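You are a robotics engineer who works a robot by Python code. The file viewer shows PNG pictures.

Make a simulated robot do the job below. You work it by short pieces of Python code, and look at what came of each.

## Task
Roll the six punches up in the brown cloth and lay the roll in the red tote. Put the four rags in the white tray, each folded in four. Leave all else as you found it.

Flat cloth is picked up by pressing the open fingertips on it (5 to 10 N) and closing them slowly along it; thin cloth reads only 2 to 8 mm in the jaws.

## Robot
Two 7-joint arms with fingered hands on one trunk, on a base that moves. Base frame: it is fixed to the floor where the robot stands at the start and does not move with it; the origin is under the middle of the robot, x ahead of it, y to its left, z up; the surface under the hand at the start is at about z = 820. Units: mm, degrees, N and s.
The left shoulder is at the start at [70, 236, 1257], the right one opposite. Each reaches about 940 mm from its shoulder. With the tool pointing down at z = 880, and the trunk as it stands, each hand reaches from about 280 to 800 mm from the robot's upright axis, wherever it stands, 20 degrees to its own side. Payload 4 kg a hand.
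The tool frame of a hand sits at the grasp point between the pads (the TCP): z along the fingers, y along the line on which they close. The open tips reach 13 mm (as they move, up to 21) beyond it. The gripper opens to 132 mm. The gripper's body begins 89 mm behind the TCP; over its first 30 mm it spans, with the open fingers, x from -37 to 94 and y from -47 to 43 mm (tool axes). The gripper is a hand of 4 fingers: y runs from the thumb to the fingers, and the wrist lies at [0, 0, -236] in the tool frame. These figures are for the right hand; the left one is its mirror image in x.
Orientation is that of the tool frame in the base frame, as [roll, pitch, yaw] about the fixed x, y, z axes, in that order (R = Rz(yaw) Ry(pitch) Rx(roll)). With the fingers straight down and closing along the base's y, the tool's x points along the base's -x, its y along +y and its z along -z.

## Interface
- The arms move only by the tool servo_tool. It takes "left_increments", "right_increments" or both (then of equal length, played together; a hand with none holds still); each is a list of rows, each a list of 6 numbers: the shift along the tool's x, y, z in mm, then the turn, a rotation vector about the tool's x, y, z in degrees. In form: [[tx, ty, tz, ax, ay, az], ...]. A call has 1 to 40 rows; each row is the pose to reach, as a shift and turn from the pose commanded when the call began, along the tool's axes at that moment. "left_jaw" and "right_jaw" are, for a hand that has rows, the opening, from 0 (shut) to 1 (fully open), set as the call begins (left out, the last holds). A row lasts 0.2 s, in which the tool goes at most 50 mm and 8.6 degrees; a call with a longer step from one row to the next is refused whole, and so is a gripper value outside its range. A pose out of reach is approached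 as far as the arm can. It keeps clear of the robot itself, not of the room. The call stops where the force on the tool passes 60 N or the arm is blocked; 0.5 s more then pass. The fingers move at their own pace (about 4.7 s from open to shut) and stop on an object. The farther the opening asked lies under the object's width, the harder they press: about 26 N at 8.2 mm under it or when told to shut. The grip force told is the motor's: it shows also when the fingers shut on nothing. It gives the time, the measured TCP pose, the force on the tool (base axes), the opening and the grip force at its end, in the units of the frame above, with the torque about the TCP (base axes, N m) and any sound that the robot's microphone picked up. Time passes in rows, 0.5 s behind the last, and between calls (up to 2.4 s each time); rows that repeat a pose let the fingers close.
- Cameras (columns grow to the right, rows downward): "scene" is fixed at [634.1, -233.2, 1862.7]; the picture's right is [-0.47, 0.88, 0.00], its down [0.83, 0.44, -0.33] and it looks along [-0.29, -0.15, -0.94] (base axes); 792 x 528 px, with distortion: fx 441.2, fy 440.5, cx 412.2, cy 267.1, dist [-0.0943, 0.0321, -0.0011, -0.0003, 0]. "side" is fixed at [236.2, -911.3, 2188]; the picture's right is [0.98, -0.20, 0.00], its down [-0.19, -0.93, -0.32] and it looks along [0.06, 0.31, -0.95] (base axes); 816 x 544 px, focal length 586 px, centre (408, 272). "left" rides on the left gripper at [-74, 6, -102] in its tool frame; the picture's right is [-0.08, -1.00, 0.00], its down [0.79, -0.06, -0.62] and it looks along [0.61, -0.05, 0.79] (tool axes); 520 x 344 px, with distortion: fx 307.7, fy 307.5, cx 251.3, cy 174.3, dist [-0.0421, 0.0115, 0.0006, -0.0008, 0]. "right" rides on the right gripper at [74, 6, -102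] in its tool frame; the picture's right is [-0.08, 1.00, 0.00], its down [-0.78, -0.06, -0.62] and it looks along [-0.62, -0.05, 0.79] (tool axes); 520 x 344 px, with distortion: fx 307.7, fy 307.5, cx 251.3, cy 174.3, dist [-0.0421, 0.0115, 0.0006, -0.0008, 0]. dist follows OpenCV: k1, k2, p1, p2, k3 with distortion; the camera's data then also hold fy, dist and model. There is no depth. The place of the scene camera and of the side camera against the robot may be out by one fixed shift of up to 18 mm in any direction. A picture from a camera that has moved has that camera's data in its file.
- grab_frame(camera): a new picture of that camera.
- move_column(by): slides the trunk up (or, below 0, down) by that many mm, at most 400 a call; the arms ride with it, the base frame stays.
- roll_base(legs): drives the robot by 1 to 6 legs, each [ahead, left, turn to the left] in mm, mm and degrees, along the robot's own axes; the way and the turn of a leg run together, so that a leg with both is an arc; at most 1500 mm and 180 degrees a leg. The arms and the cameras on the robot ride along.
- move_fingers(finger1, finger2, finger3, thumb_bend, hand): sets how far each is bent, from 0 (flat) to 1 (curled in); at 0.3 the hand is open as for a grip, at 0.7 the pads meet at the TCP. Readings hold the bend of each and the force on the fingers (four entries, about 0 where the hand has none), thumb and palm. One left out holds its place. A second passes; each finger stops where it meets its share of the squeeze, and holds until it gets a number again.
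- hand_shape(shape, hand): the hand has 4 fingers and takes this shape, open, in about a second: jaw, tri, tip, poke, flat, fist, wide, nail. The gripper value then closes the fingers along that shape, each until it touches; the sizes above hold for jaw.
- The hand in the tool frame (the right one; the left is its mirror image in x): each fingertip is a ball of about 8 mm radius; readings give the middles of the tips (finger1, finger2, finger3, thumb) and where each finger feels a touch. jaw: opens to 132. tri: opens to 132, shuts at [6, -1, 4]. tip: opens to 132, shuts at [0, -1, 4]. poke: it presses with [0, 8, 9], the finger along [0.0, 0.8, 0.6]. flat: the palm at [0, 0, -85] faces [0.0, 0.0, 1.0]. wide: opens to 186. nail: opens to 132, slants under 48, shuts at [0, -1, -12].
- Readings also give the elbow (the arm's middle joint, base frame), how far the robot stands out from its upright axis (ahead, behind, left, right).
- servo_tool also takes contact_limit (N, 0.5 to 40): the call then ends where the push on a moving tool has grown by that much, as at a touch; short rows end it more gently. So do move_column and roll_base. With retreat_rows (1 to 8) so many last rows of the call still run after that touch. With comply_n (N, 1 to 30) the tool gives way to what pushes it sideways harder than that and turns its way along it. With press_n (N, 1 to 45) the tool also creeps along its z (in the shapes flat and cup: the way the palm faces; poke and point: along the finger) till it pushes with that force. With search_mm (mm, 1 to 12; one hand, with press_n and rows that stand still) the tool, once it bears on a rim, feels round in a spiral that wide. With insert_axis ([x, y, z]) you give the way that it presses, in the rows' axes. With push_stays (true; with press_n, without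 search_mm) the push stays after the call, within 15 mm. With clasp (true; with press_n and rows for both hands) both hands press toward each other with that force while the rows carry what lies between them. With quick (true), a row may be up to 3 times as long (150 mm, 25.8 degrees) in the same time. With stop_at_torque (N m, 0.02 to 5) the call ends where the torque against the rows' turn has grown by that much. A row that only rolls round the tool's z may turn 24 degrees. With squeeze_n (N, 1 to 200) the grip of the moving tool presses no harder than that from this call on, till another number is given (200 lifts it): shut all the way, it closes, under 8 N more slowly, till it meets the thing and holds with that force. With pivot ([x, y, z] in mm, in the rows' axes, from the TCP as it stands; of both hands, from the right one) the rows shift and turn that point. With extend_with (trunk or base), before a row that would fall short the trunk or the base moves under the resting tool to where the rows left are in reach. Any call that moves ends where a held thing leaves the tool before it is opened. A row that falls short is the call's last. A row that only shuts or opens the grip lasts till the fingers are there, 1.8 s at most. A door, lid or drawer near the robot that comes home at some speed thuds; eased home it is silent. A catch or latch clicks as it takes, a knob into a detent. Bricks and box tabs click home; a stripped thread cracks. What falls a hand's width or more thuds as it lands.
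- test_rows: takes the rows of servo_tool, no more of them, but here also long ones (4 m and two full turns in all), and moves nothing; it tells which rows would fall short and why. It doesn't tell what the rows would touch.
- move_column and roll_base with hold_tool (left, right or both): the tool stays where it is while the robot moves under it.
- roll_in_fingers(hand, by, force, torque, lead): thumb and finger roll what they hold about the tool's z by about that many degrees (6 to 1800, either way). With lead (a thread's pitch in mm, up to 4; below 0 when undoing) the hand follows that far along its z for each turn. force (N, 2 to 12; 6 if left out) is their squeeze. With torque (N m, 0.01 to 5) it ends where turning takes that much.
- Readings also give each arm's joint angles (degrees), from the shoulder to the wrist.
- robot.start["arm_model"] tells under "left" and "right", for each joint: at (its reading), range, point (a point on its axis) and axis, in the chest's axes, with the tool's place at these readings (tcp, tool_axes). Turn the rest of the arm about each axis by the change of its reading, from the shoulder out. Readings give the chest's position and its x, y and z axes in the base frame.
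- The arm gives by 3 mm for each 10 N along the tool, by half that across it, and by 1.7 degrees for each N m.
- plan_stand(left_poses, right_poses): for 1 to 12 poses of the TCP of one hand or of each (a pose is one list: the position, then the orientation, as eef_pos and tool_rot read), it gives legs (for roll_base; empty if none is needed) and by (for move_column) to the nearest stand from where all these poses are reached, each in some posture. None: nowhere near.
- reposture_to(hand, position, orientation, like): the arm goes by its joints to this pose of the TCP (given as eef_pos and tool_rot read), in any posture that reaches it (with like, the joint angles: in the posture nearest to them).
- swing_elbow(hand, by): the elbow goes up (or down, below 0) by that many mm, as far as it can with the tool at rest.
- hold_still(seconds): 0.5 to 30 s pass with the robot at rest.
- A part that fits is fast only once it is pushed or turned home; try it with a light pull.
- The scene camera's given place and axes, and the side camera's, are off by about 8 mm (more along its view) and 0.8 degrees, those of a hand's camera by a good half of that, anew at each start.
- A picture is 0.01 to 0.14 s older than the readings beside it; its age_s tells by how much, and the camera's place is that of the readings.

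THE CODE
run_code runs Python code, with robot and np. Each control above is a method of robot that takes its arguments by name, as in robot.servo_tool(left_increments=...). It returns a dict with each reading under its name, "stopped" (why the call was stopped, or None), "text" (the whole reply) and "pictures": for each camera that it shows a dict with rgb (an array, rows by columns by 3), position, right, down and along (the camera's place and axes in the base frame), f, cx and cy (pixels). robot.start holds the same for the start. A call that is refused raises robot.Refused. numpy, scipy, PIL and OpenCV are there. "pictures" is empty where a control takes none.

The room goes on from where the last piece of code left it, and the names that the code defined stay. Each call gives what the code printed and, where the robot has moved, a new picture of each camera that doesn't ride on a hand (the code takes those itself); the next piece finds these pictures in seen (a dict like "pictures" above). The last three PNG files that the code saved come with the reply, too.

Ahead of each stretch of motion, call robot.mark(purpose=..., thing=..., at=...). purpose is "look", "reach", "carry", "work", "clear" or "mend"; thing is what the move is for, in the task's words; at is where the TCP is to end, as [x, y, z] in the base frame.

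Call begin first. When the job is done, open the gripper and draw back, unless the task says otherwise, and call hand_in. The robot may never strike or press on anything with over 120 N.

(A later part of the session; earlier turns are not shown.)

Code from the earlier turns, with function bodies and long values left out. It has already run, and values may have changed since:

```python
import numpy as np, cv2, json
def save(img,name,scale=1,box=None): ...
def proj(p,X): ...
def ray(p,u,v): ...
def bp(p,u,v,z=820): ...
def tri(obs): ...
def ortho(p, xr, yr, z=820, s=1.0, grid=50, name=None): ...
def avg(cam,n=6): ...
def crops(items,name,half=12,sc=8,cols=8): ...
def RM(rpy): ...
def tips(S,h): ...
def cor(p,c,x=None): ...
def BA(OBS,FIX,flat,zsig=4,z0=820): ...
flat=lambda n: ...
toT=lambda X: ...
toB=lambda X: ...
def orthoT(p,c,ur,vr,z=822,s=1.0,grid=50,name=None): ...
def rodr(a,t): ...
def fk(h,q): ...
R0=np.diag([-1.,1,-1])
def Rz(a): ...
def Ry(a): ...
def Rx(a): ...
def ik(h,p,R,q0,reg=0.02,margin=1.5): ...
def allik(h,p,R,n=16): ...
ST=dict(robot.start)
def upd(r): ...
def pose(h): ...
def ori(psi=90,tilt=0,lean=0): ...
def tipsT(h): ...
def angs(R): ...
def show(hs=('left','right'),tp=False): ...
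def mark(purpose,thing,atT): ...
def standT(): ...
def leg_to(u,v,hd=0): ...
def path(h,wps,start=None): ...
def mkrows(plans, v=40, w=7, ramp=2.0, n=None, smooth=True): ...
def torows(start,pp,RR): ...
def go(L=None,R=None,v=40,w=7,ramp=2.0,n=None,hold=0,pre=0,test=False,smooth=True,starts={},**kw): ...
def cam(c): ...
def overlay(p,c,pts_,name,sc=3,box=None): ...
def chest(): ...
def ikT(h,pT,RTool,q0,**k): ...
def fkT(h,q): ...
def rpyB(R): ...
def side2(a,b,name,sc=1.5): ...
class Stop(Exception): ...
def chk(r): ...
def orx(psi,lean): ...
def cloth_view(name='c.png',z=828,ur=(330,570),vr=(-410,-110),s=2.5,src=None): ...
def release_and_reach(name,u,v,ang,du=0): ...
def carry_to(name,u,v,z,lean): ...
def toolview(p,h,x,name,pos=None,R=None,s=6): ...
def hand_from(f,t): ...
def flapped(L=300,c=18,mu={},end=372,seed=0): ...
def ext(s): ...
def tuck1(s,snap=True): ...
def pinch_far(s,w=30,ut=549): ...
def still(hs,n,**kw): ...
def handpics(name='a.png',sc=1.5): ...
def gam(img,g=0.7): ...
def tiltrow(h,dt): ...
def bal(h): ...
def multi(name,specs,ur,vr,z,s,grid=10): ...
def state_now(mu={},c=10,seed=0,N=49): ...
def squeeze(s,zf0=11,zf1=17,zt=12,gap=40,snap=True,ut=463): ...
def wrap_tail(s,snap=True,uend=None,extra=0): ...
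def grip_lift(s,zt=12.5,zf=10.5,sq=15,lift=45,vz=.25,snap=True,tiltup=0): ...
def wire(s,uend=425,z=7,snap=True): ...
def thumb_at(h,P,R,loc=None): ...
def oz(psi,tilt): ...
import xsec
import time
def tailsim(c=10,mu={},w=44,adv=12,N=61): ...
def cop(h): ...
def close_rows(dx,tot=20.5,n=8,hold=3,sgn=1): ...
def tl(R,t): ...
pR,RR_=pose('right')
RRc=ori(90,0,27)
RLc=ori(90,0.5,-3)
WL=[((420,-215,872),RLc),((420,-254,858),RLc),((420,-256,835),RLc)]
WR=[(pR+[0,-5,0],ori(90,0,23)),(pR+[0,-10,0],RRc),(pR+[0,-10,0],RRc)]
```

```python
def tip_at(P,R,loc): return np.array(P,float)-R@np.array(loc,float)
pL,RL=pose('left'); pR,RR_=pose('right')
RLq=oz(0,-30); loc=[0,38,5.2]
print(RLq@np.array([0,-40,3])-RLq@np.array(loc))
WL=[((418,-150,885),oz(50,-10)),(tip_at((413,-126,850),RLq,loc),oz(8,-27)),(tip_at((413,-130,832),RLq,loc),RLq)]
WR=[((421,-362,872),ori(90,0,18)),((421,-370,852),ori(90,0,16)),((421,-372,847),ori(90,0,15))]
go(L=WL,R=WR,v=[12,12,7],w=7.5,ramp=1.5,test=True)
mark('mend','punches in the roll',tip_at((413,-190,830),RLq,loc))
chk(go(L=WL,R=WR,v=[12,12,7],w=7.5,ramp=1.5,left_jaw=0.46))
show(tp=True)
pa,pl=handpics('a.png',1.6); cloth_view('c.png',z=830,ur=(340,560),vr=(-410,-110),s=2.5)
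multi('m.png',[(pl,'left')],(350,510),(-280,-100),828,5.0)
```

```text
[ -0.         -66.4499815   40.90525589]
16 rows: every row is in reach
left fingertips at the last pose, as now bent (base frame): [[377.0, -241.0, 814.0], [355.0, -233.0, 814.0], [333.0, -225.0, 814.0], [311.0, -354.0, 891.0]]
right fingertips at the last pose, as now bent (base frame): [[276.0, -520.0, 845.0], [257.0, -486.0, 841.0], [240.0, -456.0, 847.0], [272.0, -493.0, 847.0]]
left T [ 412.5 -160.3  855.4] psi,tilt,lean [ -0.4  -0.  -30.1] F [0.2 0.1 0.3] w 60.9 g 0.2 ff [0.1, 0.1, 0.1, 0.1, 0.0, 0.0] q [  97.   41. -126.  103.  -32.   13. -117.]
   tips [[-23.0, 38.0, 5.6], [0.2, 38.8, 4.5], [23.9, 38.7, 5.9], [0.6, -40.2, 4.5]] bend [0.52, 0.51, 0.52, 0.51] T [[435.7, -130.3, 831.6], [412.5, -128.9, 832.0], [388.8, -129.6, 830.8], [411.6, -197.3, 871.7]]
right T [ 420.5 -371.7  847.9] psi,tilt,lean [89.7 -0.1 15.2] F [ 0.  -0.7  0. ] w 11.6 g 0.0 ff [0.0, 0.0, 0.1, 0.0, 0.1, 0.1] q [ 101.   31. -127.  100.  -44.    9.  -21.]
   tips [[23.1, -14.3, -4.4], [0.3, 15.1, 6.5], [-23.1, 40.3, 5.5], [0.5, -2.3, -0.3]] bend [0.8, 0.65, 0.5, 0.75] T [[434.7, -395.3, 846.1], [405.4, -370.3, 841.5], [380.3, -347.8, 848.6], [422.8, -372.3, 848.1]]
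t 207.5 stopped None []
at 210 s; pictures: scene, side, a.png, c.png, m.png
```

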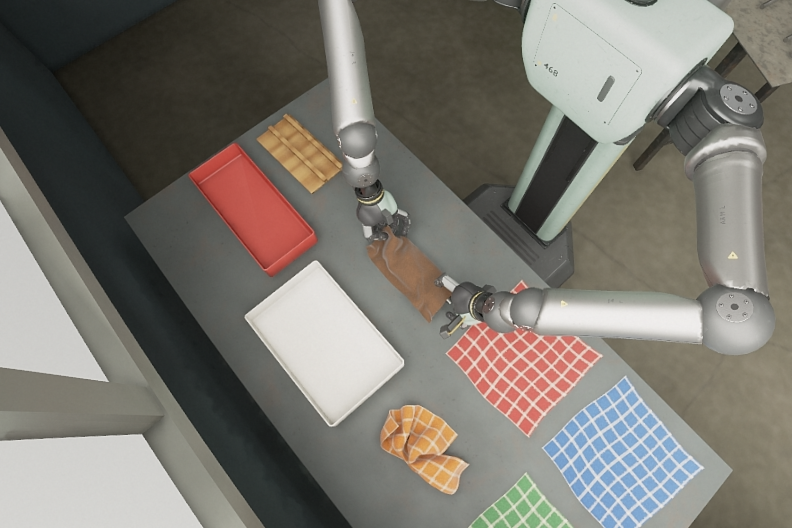

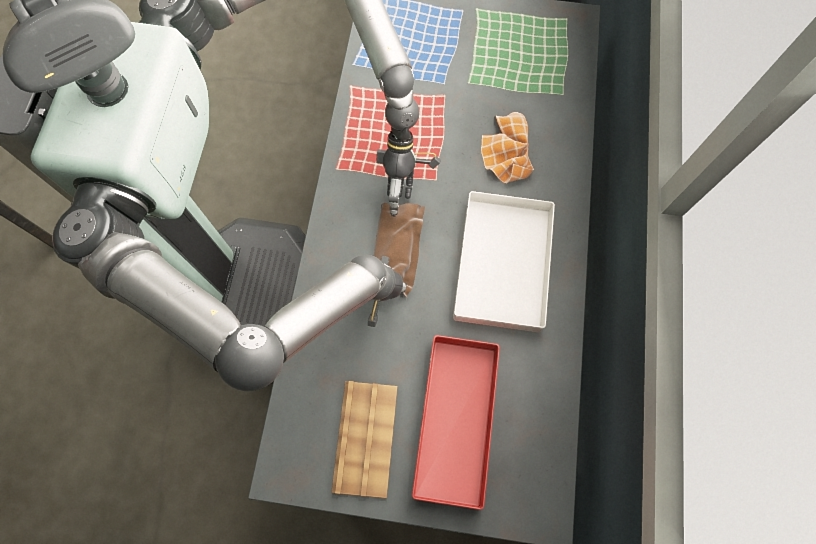

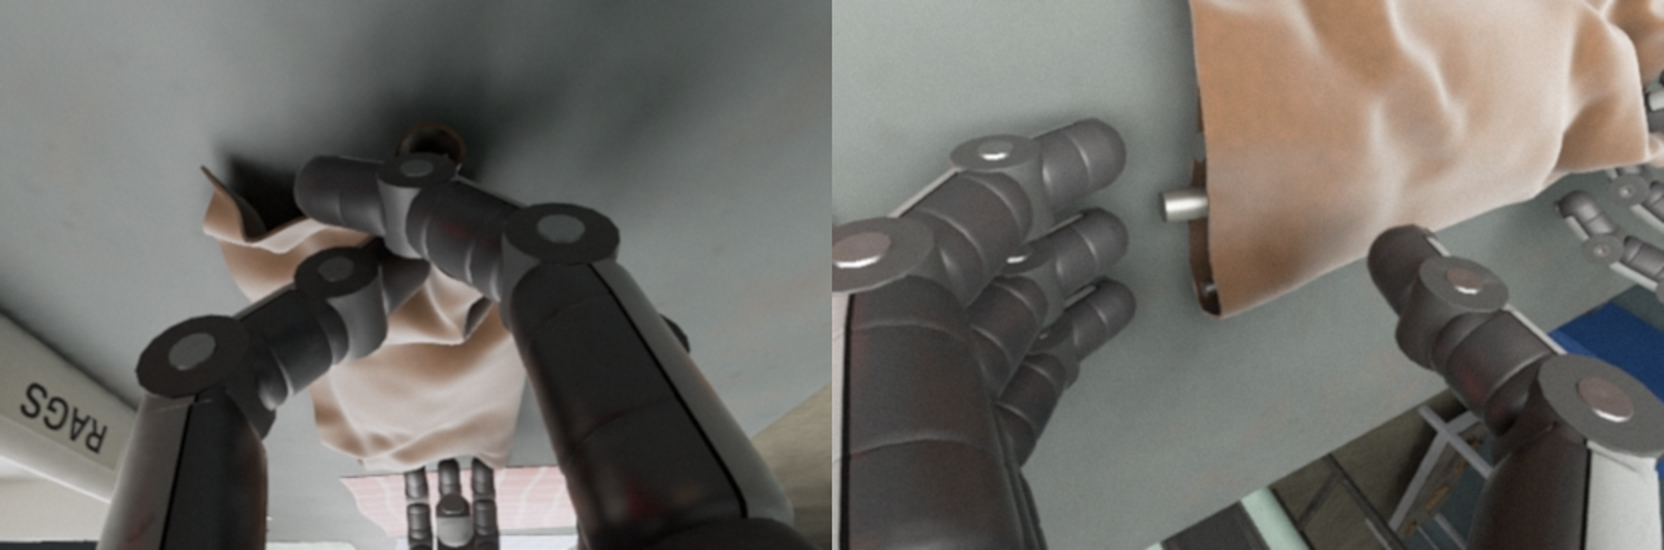

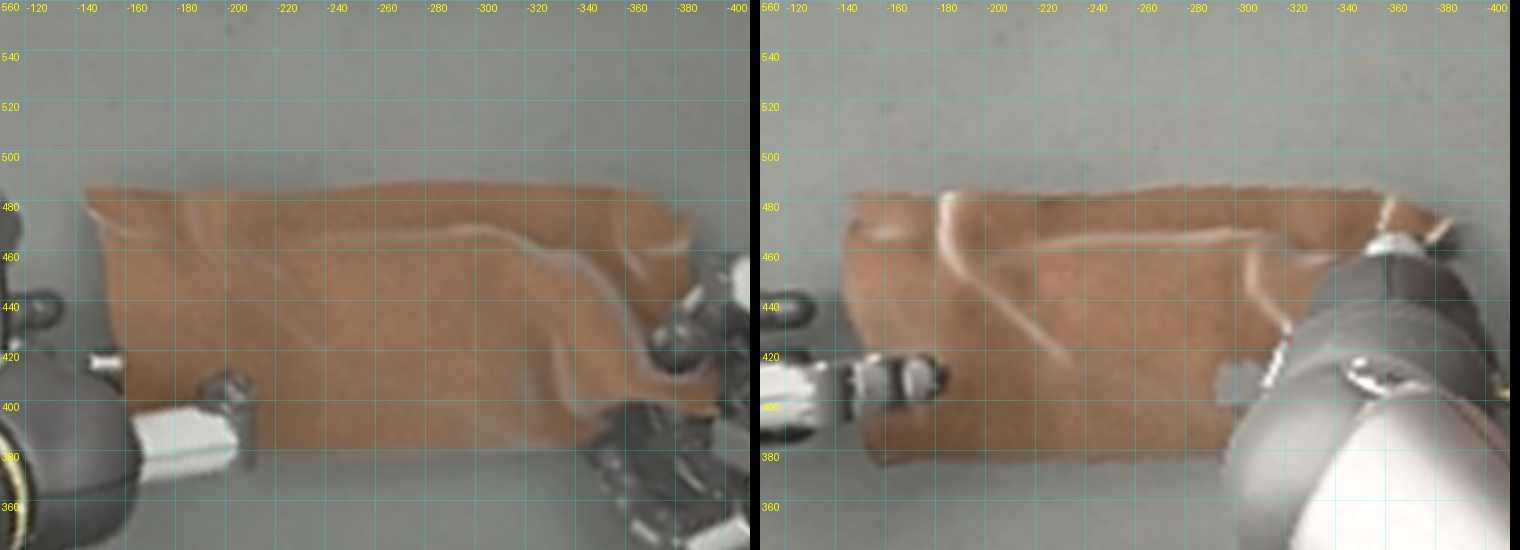

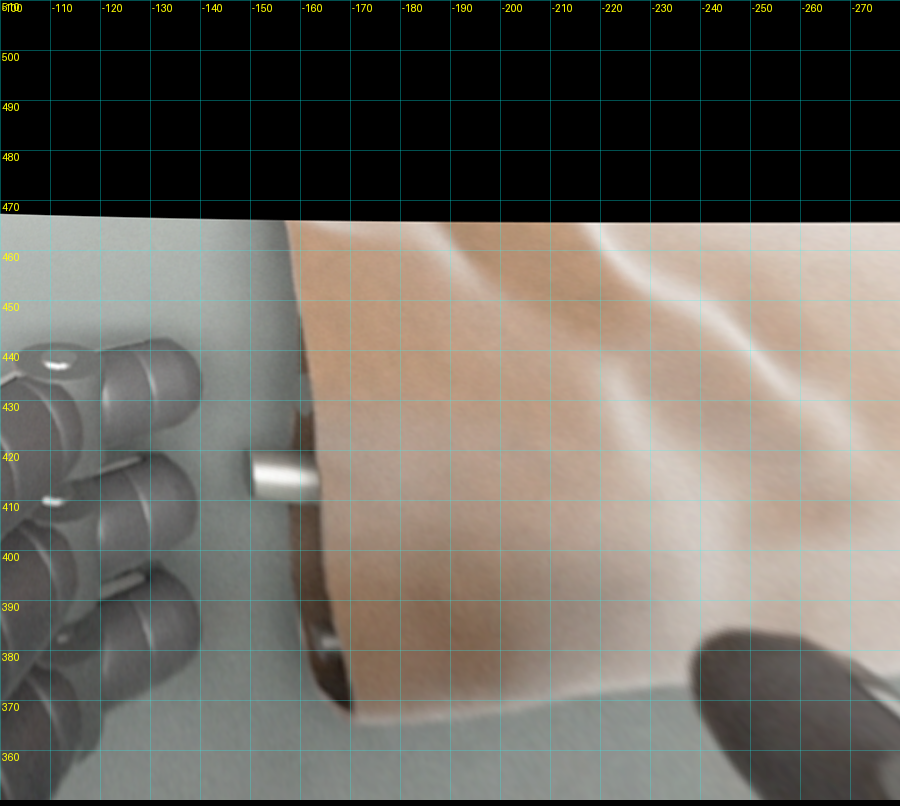

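```python
pL,RL=pose('left'); pR,RR_=pose('right')
chk(go(L=[(pL+[-0.5,-8,-1.7],RL),(pL+[-0.5,-54,-1.7],RL)],R=[(pR,RR_),(pR+[0,-3,0],RR_)],v=4,ramp=1,contact_limit=9,hold=1))
show(tp=True)
pa,pl=handpics('a.png',1.6); cloth_view('c.png',z=830,ur=(340,560),vr=(-410,-110),s=2.5)
```

```text
left T [ 412.5 -213.8  853.5] psi,tilt,lean [ -0.2   0.  -30. ] F [0.1 1.2 1.1] w 61.5 g 0.1 ff [0.3, 0.1, 1.2, 0.1, 0.0, 0.0] q [  95.   34. -122.  102.  -32.   10. -112.]
   tips [[-22.8, 37.8, 5.2], [0.0, 38.4, 4.7], [23.5, 39.6, 5.9], [0.6, -40.2, 4.5]] bend [0.52, 0.52, 0.51, 0.51] T [[435.5, -183.8, 830.1], [412.7, -182.9, 830.2], [389.2, -182.4, 828.5], [411.8, -250.9, 869.7]]
right T [ 420.7 -375.6  847.5] psi,tilt,lean [89.7 -0.1 15.3] F [ 0.3 -0.5 -0.1] w 11.6 g 0.2 ff [0.1, 0.0, 0.0, 0.0, 0.0, 0.0] q [ 101.   32. -127.  101.  -44.    9.  -21.]
   tips [[23.1, -14.3, -4.4], [0.3, 15.1, 6.5], [-23.1, 40.3, 5.5], [0.5, -2.3, -0.3]] bend [0.8, 0.65, 0.5, 0.75] T [[434.9, -399.1, 845.6], [405.6, -374.1, 841.2], [380.5, -351.7, 848.3], [423.0, -376.2, 847.7]]
t 216.2 stopped None []
at 218 s; pictures: scene, side, a.png, c.png
```

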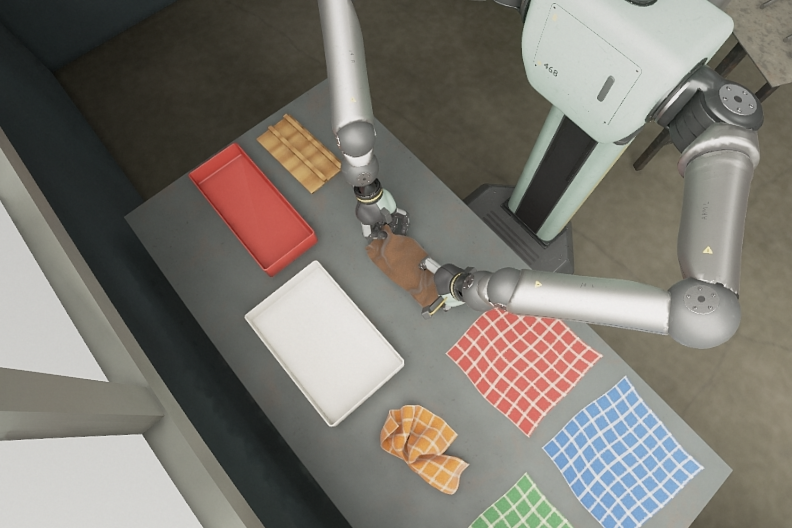

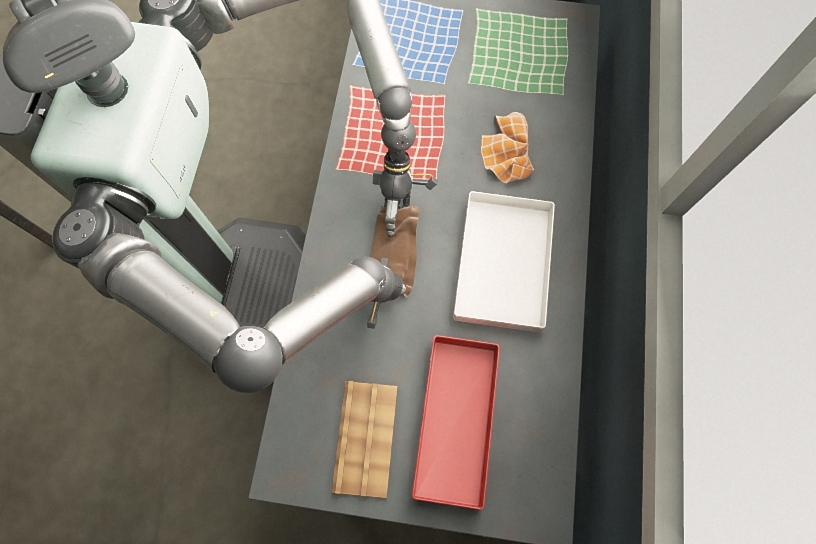

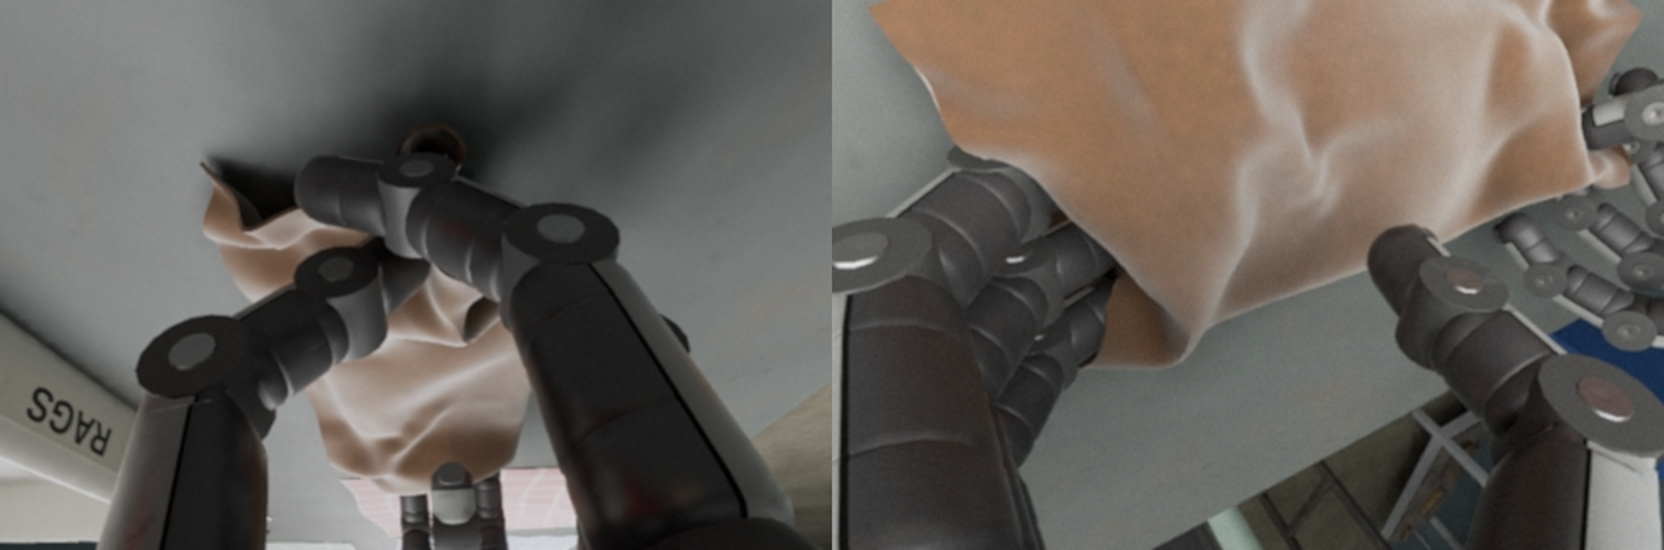

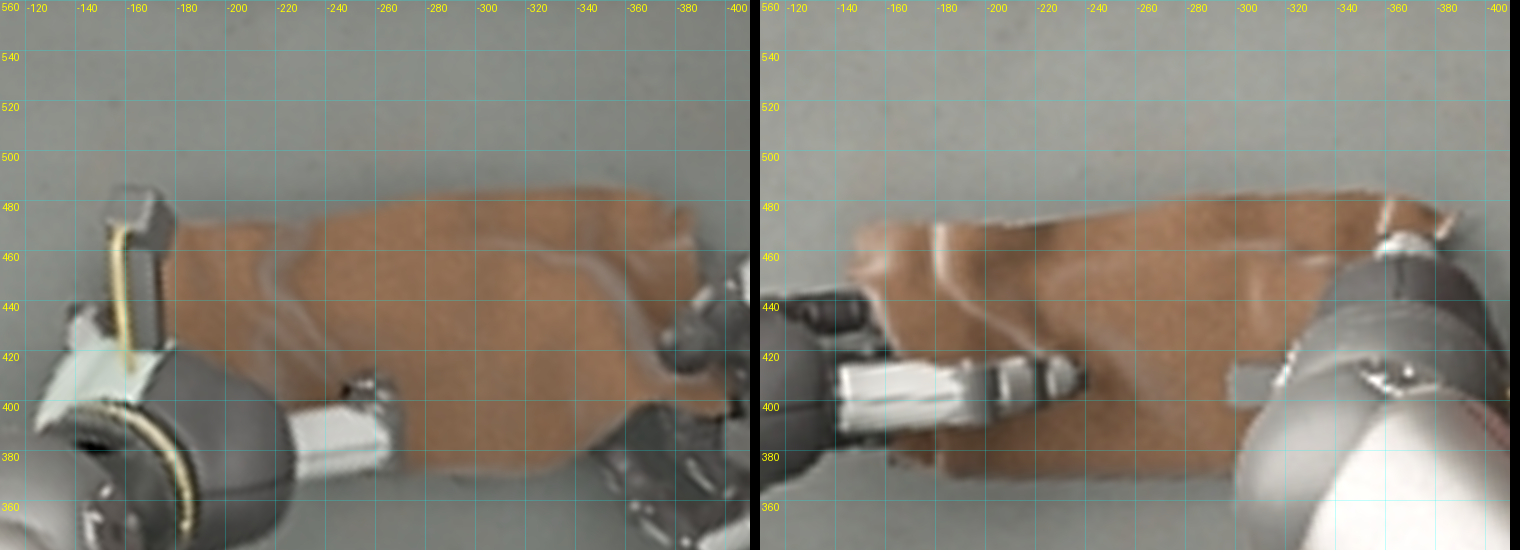

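```python
pL,RL=pose('left')
Rlook=ori(90,0,-28)
WL=[(pL+[1,-6,0],RL),(pL+[1,20,1.5],RL),(pL+[1,58,4],RL),((412,-128,862),Rx(-29)@Rz(45)@R0),((412,-122,858),Rlook)]
go(L=WL,v=[3,8,14,20,20],w=8,ramp=1,test=True)
chk(go(L=WL,v=[3,8,14,20,20],w=8,ramp=1))
show(tp=True)
pl=avg('left',4); save(gam(pl['rgb'],.7),'a.png',3); cloth_view('c.png',z=830,ur=(340,560),vr=(-410,-110),s=2.5)
print(toT(cor(pl,'left')['position']).round())
```

```text
21 rows: every row is in reach
left fingertips at the last pose, as now bent (base frame): [[316.0, -226.0, 842.0], [309.0, -244.0, 854.0], [302.0, -263.0, 865.0], [383.0, -270.0, 854.0]]
left T [ 412.4 -122.2  857.5] psi,tilt,lean [ 90.3   0.1 -27.9] F [-0.1 -0.4  0.3] w 61.2 g 0.2 ff [0.1, 0.1, 0.0, 0.0, 0.1, 0.0] q [  90.   48. -112.  102.  -45.   11.  -34.]
   tips [[-21.7, 38.7, 6.3], [0.1, 39.0, 5.0], [22.4, 38.1, 6.3], [0.6, -40.2, 4.5]] bend [0.52, 0.51, 0.52, 0.51] T [[373.6, -106.1, 841.9], [373.4, -124.8, 853.2], [374.4, -145.1, 862.5], [452.6, -124.7, 853.7]]
right T [ 420.7 -375.2  847.4] psi,tilt,lean [89.7 -0.1 15.2] F [ 0.1 -0.4 -0.2] w 11.6 g 0.0 ff [0.0, 0.0, 0.0, 0.0, 0.0, 0.1] q [ 101.   32. -127.  101.  -44.   10.  -21.]
   tips [[23.1, -14.3, -4.4], [0.2, 16.0, 7.2], [-23.1, 40.3, 5.5], [0.5, -2.3, -0.3]] bend [0.8, 0.65, 0.5, 0.75] T [[434.8, -398.7, 845.6], [404.7, -373.4, 840.4], [380.5, -351.2, 848.1], [423.0, -375.8, 847.6]]
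t 223.1 stopped None []
[404. -14. 912.]
at 223 s; pictures: scene, side, a.png, c.png
```

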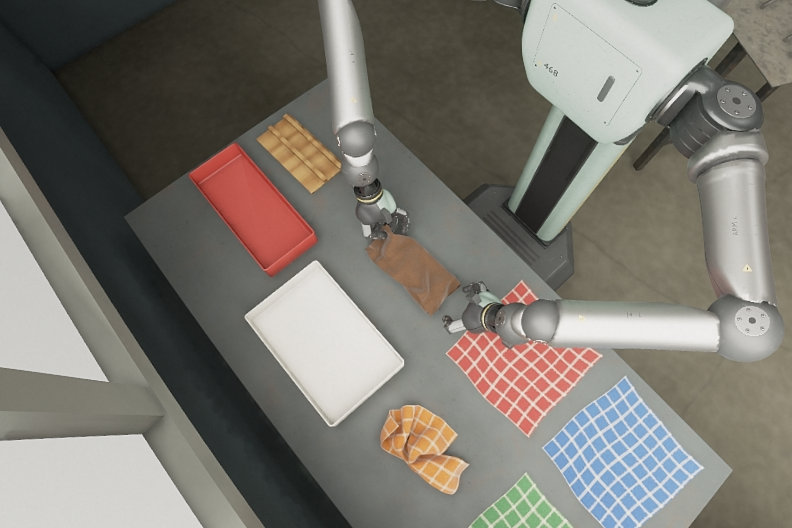

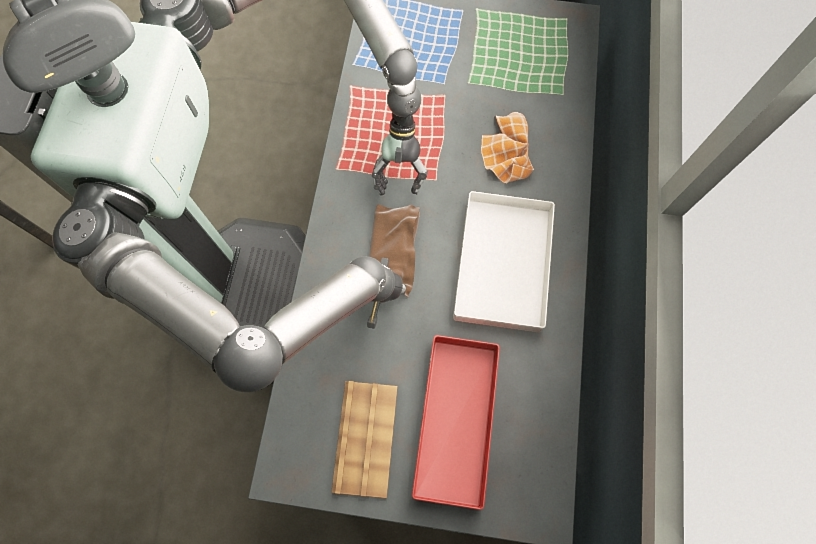

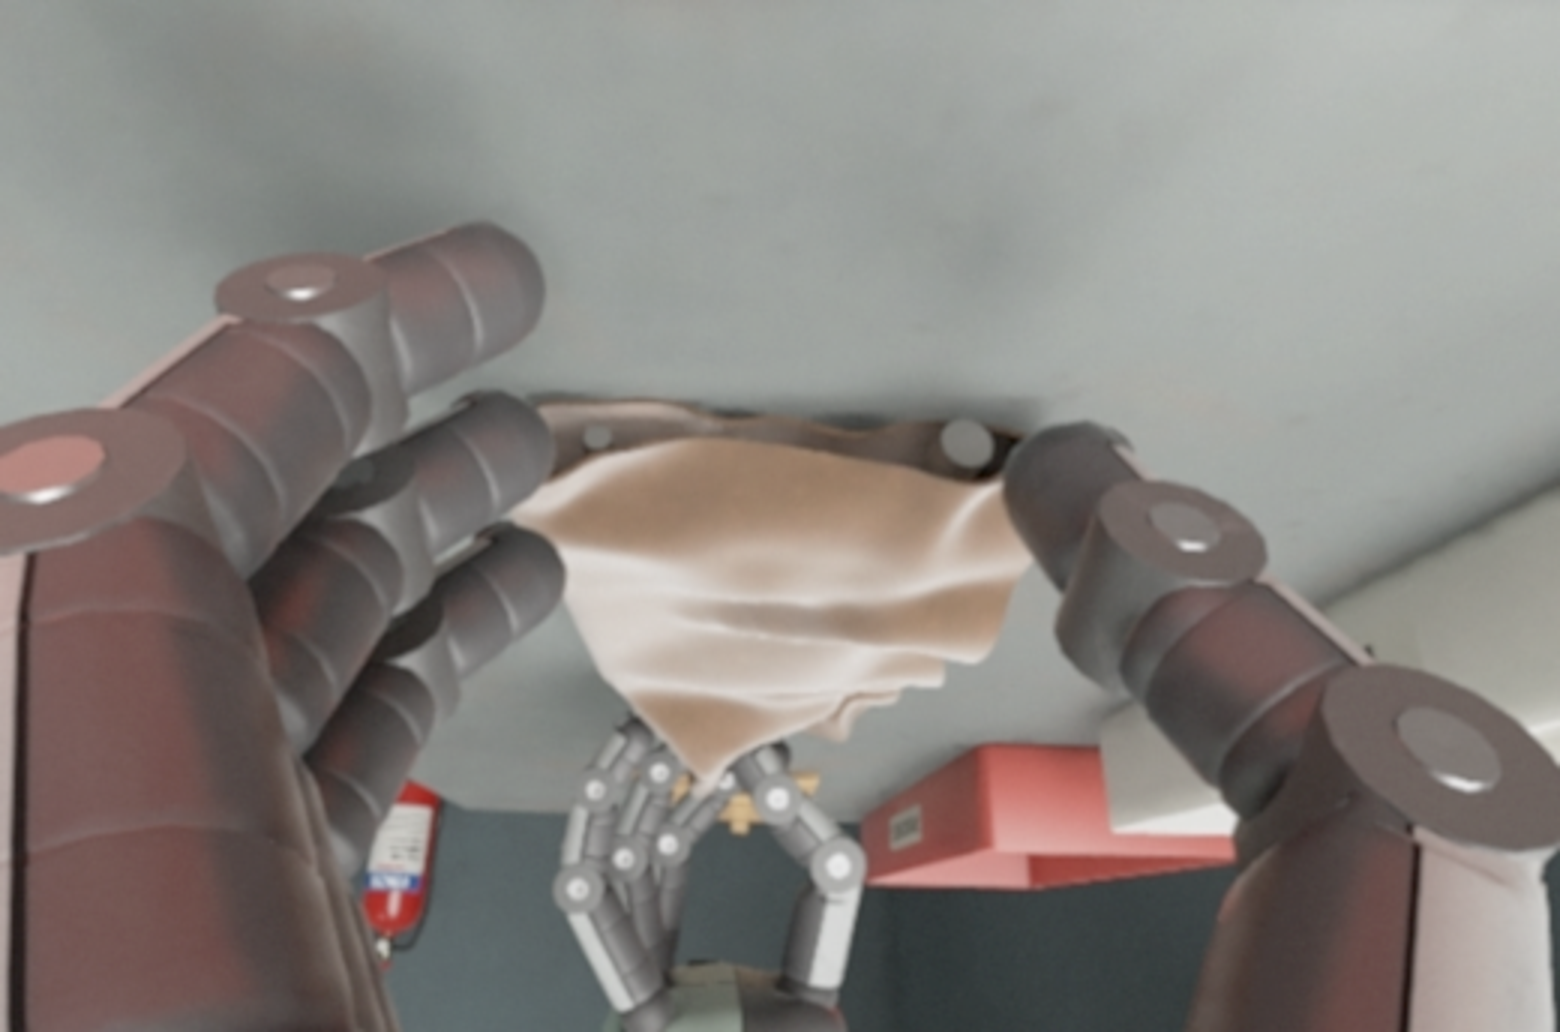

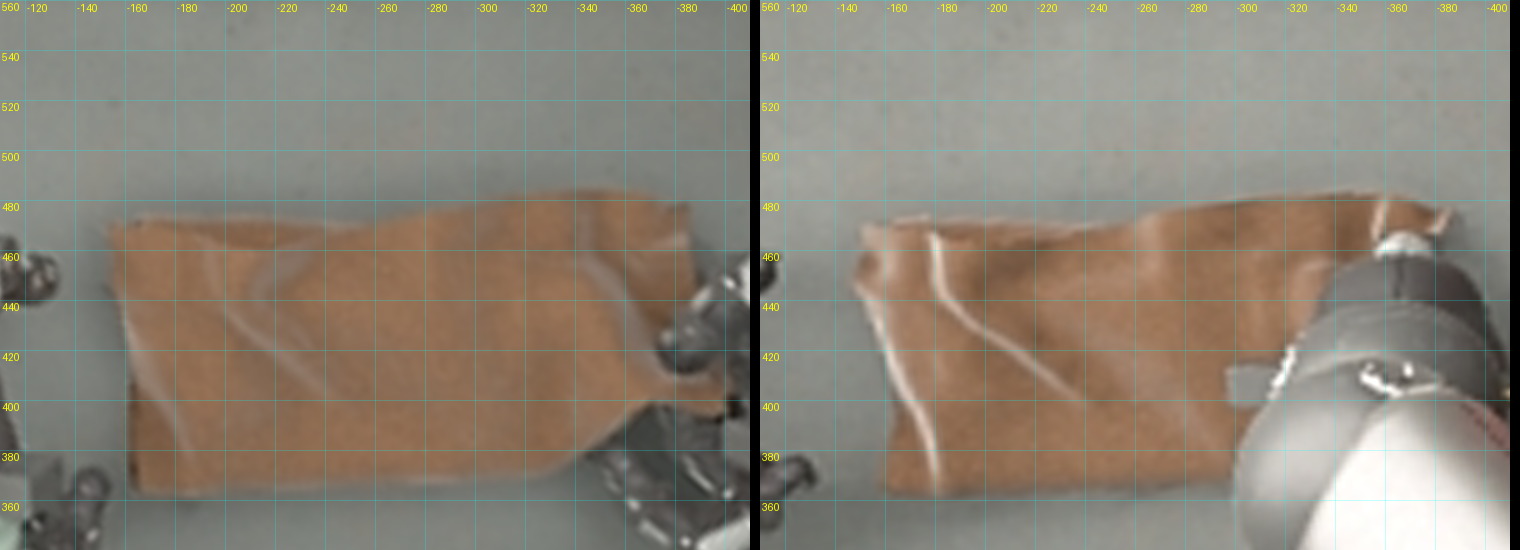

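```python
plc=cor(pl,'left')
for nm,(x,y),z in [('thin',(597,437),828),('big',(967,443),828),('base edge front',(545,402),822),('base edge mid',(760,418),823),('base edge rear',(940,420),822),('top edge mid',(710,438),838)]:
    print(nm,[toT(bp(plc,x/3,y/3,zz)).round(1).tolist() for zz in (z,z+5)])
pl8=avg('left',10)
save(gam(pl8['rgb'],.55),'a.png',8,(165,115,360,200))
pa=avg('right',4); save(gam(pa['rgb'],.7),'m.png',2.5)
```

```text
thin [[381.5, -168.2, 828.0], [382.9, -159.0, 833.0]]
big [[450.5, -161.1, 828.0], [447.8, -152.4, 833.0]]
base edge front [[371.2, -166.7, 822.0], [373.0, -158.2, 827.0]]
base edge mid [[412.1, -165.6, 823.0], [411.6, -157.1, 828.0]]
base edge rear [[446.3, -163.5, 822.0], [444.0, -155.2, 827.0]]
top edge mid [[403.0, -147.7, 838.0], [403.1, -138.7, 843.0]]
at 223 s; pictures: a.png, m.png
```

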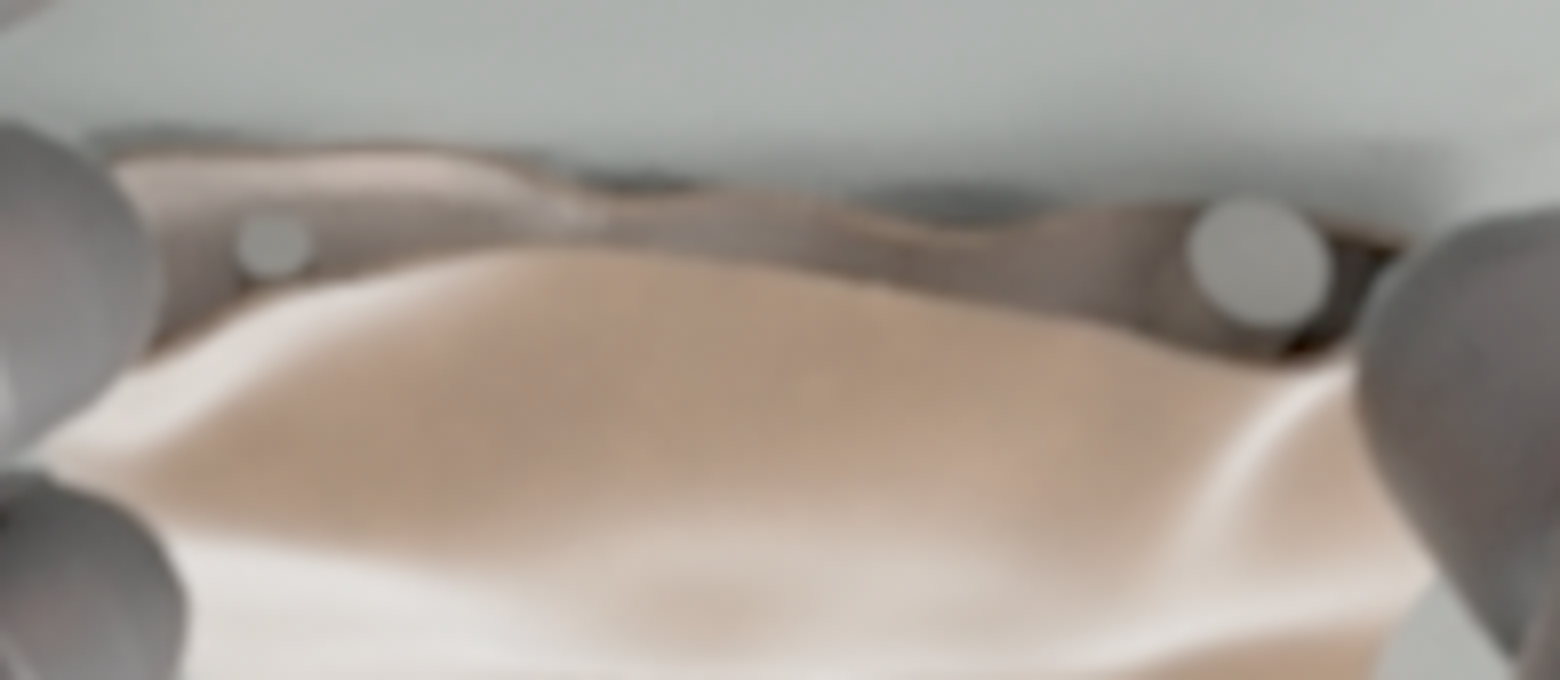

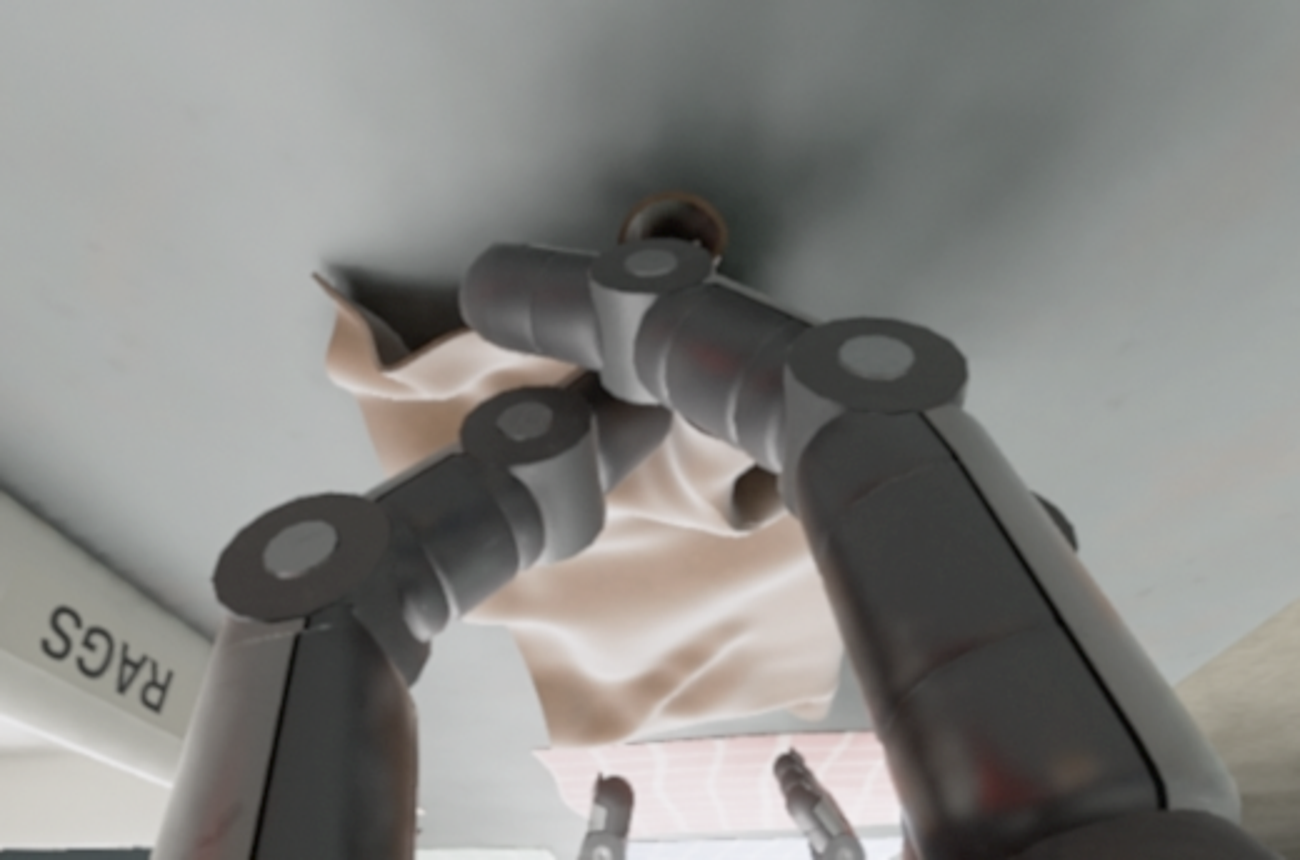

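```python
def tube_state(mu,seed=0,N=65,c=10,six=True):
    rg=np.random.default_rng(seed)
    if six: rods=[(376+14.6*i+rg.normal(0,.25),7.8,0) for i in range(6)]
    else: rods=[(378+16*i+rg.normal(0,.5),7.8,0) for i in range(5)]+[(402+rg.choice([0,16]),18,0)]
    s=xsec.Sim(rods,u0=240,L=320,N=N,c=c,mu=mu)
    top=17 if six else 27
    poly=np.array([(480,3),(466,16),(450,top+4),(385,top+4),(370,16),(366,8),(371,.9),(452,.9),(459,5),(458,12),(449,top-2 if six else 16),(425,top),(340,top)],float)
    d=np.concatenate([[0],np.cumsum(np.linalg.norm(np.diff(poly,axis=0),axis=1))])
    Ltot=d[-2]+30; s.l=Ltot/(N-1); t=np.arange(N)*s.l
    s.q[0:2*N:2]=np.interp(t,d,poly[:,0]); s.q[1:2*N:2]=np.interp(t,d,poly[:,1]); s.settle(15); return s
def clamp_run(s,prog,snap=True):
    # prog: list of (squeeze, dz, steps)
    f=np.array([355,10.]); t=np.array([478,12.5])
    s.jump(hand_from(f+[0,30],t+[0,30])); s.move(hand_from(f,t),ds=2)
    h=np.array(s.hand); out=[]
    for sq,dz,n in prog:
        for i in range(n):
            F=(-s.q[-4]+s.q[-2])/2*s.kf
            h[3]=max(-4,h[3]+np.clip((F-sq)*0.25,-0.56,0.3)); h[1]+=dz/n; s.step(h)
        out.append((round(h[3]),round(s.rods()[:,1].min()-7.8)))
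        if snap: s.snap(f'sq{sq} z{h[1]:.0f} w{h[3]:.0f}')
    return out
MU=dict(cr=.28,rr=.28,ct=.5,cc=.5,fc=1.1)
t0=time.time(); fr=[]
for prog in ([(24,0,90),(24,10,40),(24,15,50),(24,25,60)],[(4,0,70),(4,12,70),(24,-12,60),(24,40,120)]):
    for seed in (0,1):
        s=tube_state(MU,seed); print(clamp_run(s,prog),round(time.time()-t0)); fr+=s.frames
xsec.draw(fr,s.N,'m.png',cols=4,sc=2.0,W=190,Hh=100)
```

```text
[(56, 0), (46, 0), (18, 0), (-4, 0)] 5
[(56, 0), (43, 0), (15, 0), (-4, 0)] 11
[(81, 0), (65, 0), (31, -1), (-4, 0)] 18
[(81, 0), (65, 0), (31, -1), (-4, 0)] 26
at 223 s; pictures: m.png
```

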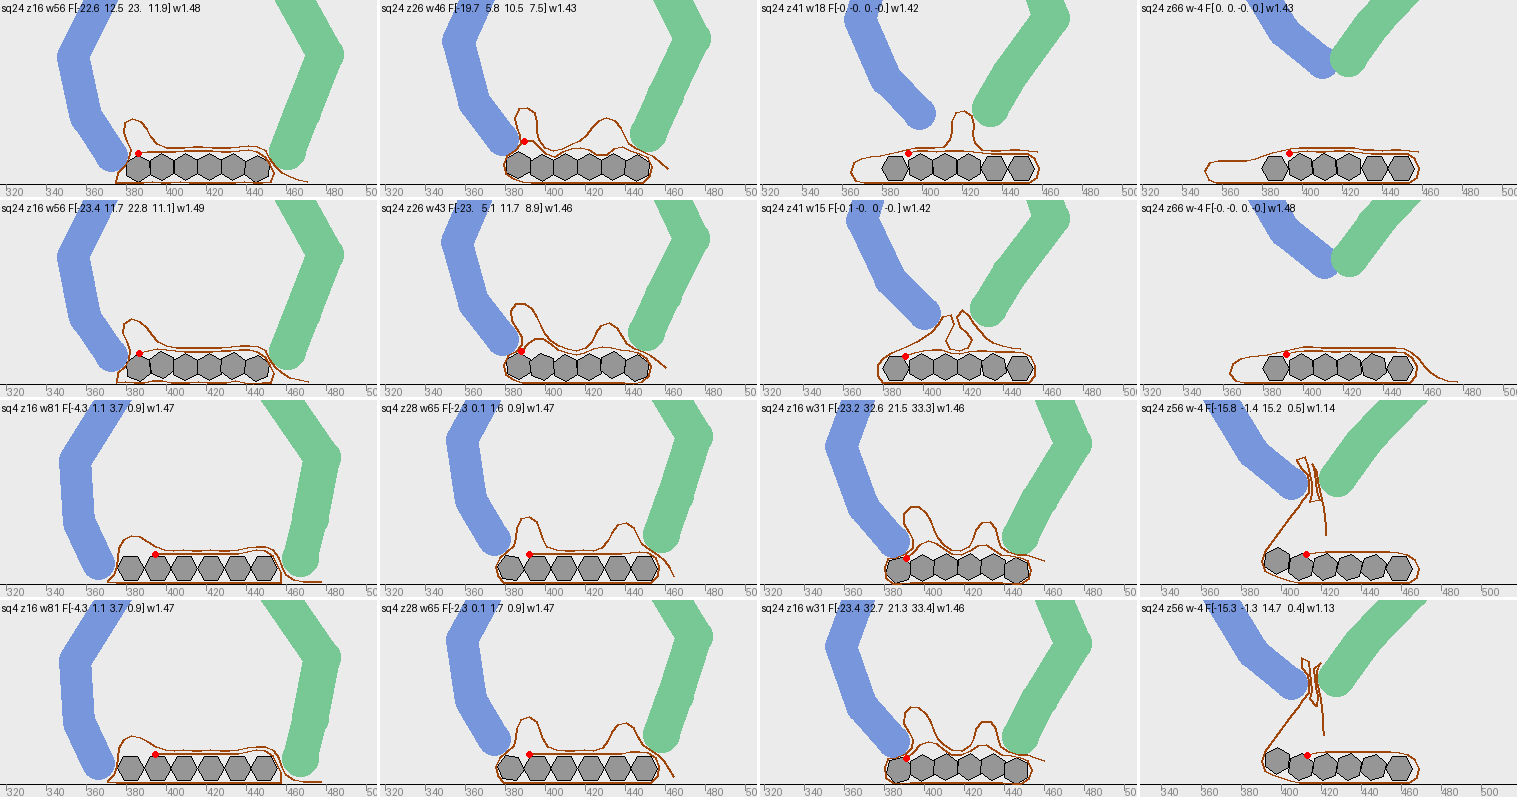

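```python
mark('mend','roll of punches',(430,-400,885))
chk(upd(robot.hand_shape(shape='jaw',hand='right')))
pL,RL=pose('left'); pR,RR_=pose('right')
chk(go(L=[((425,-135,875),ori(90,0,-18)),((440,-165,890),ori(90,0,-5))],R=[(pR+[2,-8,20],RR_),((440,-392,890),ori(90,0,8))],v=14,w=5,ramp=1,left_jaw=0.46,right_jaw=0.75,squeeze_n=14))
show(tp=True)
pa,pl=handpics('a.png',1.6); cloth_view('c.png',z=830,ur=(340,560),vr=(-440,-120),s=2.4)
multi('m.png',[(pa,'right'),(pl,'left')],(350,520),(-450,-130),828,2.8)
```

```text
left T [ 440.5 -166.1  890.3] psi,tilt,lean [90.   0.1 -5. ] F [ 0.1 -0.2  0.2] w 61.2 g 0.1 ff [0.0, 0.0, 0.0, 0.0, 0.0, 0.0] q [  99.   24. -113.   94.  -65.    8.  -19.]
   tips [[-21.7, 38.7, 6.3], [0.1, 39.0, 5.0], [22.4, 38.1, 6.3], [0.6, -40.2, 4.5]] bend [0.52, 0.51, 0.52, 0.51] T [[401.8, -145.0, 882.2], [401.5, -166.6, 885.4], [402.4, -189.0, 886.0], [480.7, -167.1, 885.8]]
right T [ 440.3 -391.7  890. ] psi,tilt,lean [90.1  0.2  8. ] F [ 0.2 -0.3  0. ] w 100.0 g 0.0 ff [0.0, 0.0, 0.1, 0.0, 0.0, 0.1] q [ 107.   27. -127.   98.  -52.   14.  -20.]
   tips [[22.8, 58.0, 4.8], [-0.2, 57.9, 5.4], [-23.1, 57.2, 6.0], [-0.2, -58.7, 4.4]] bend [0.4, 0.4, 0.4, 0.4] T [[382.3, -413.7, 882.3], [382.4, -390.9, 884.9], [383.1, -368.1, 887.5], [499.0, -390.8, 885.5]]
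t 225.9 stopped None []
at 226 s; pictures: scene, side, a.png, c.png, m.png
```

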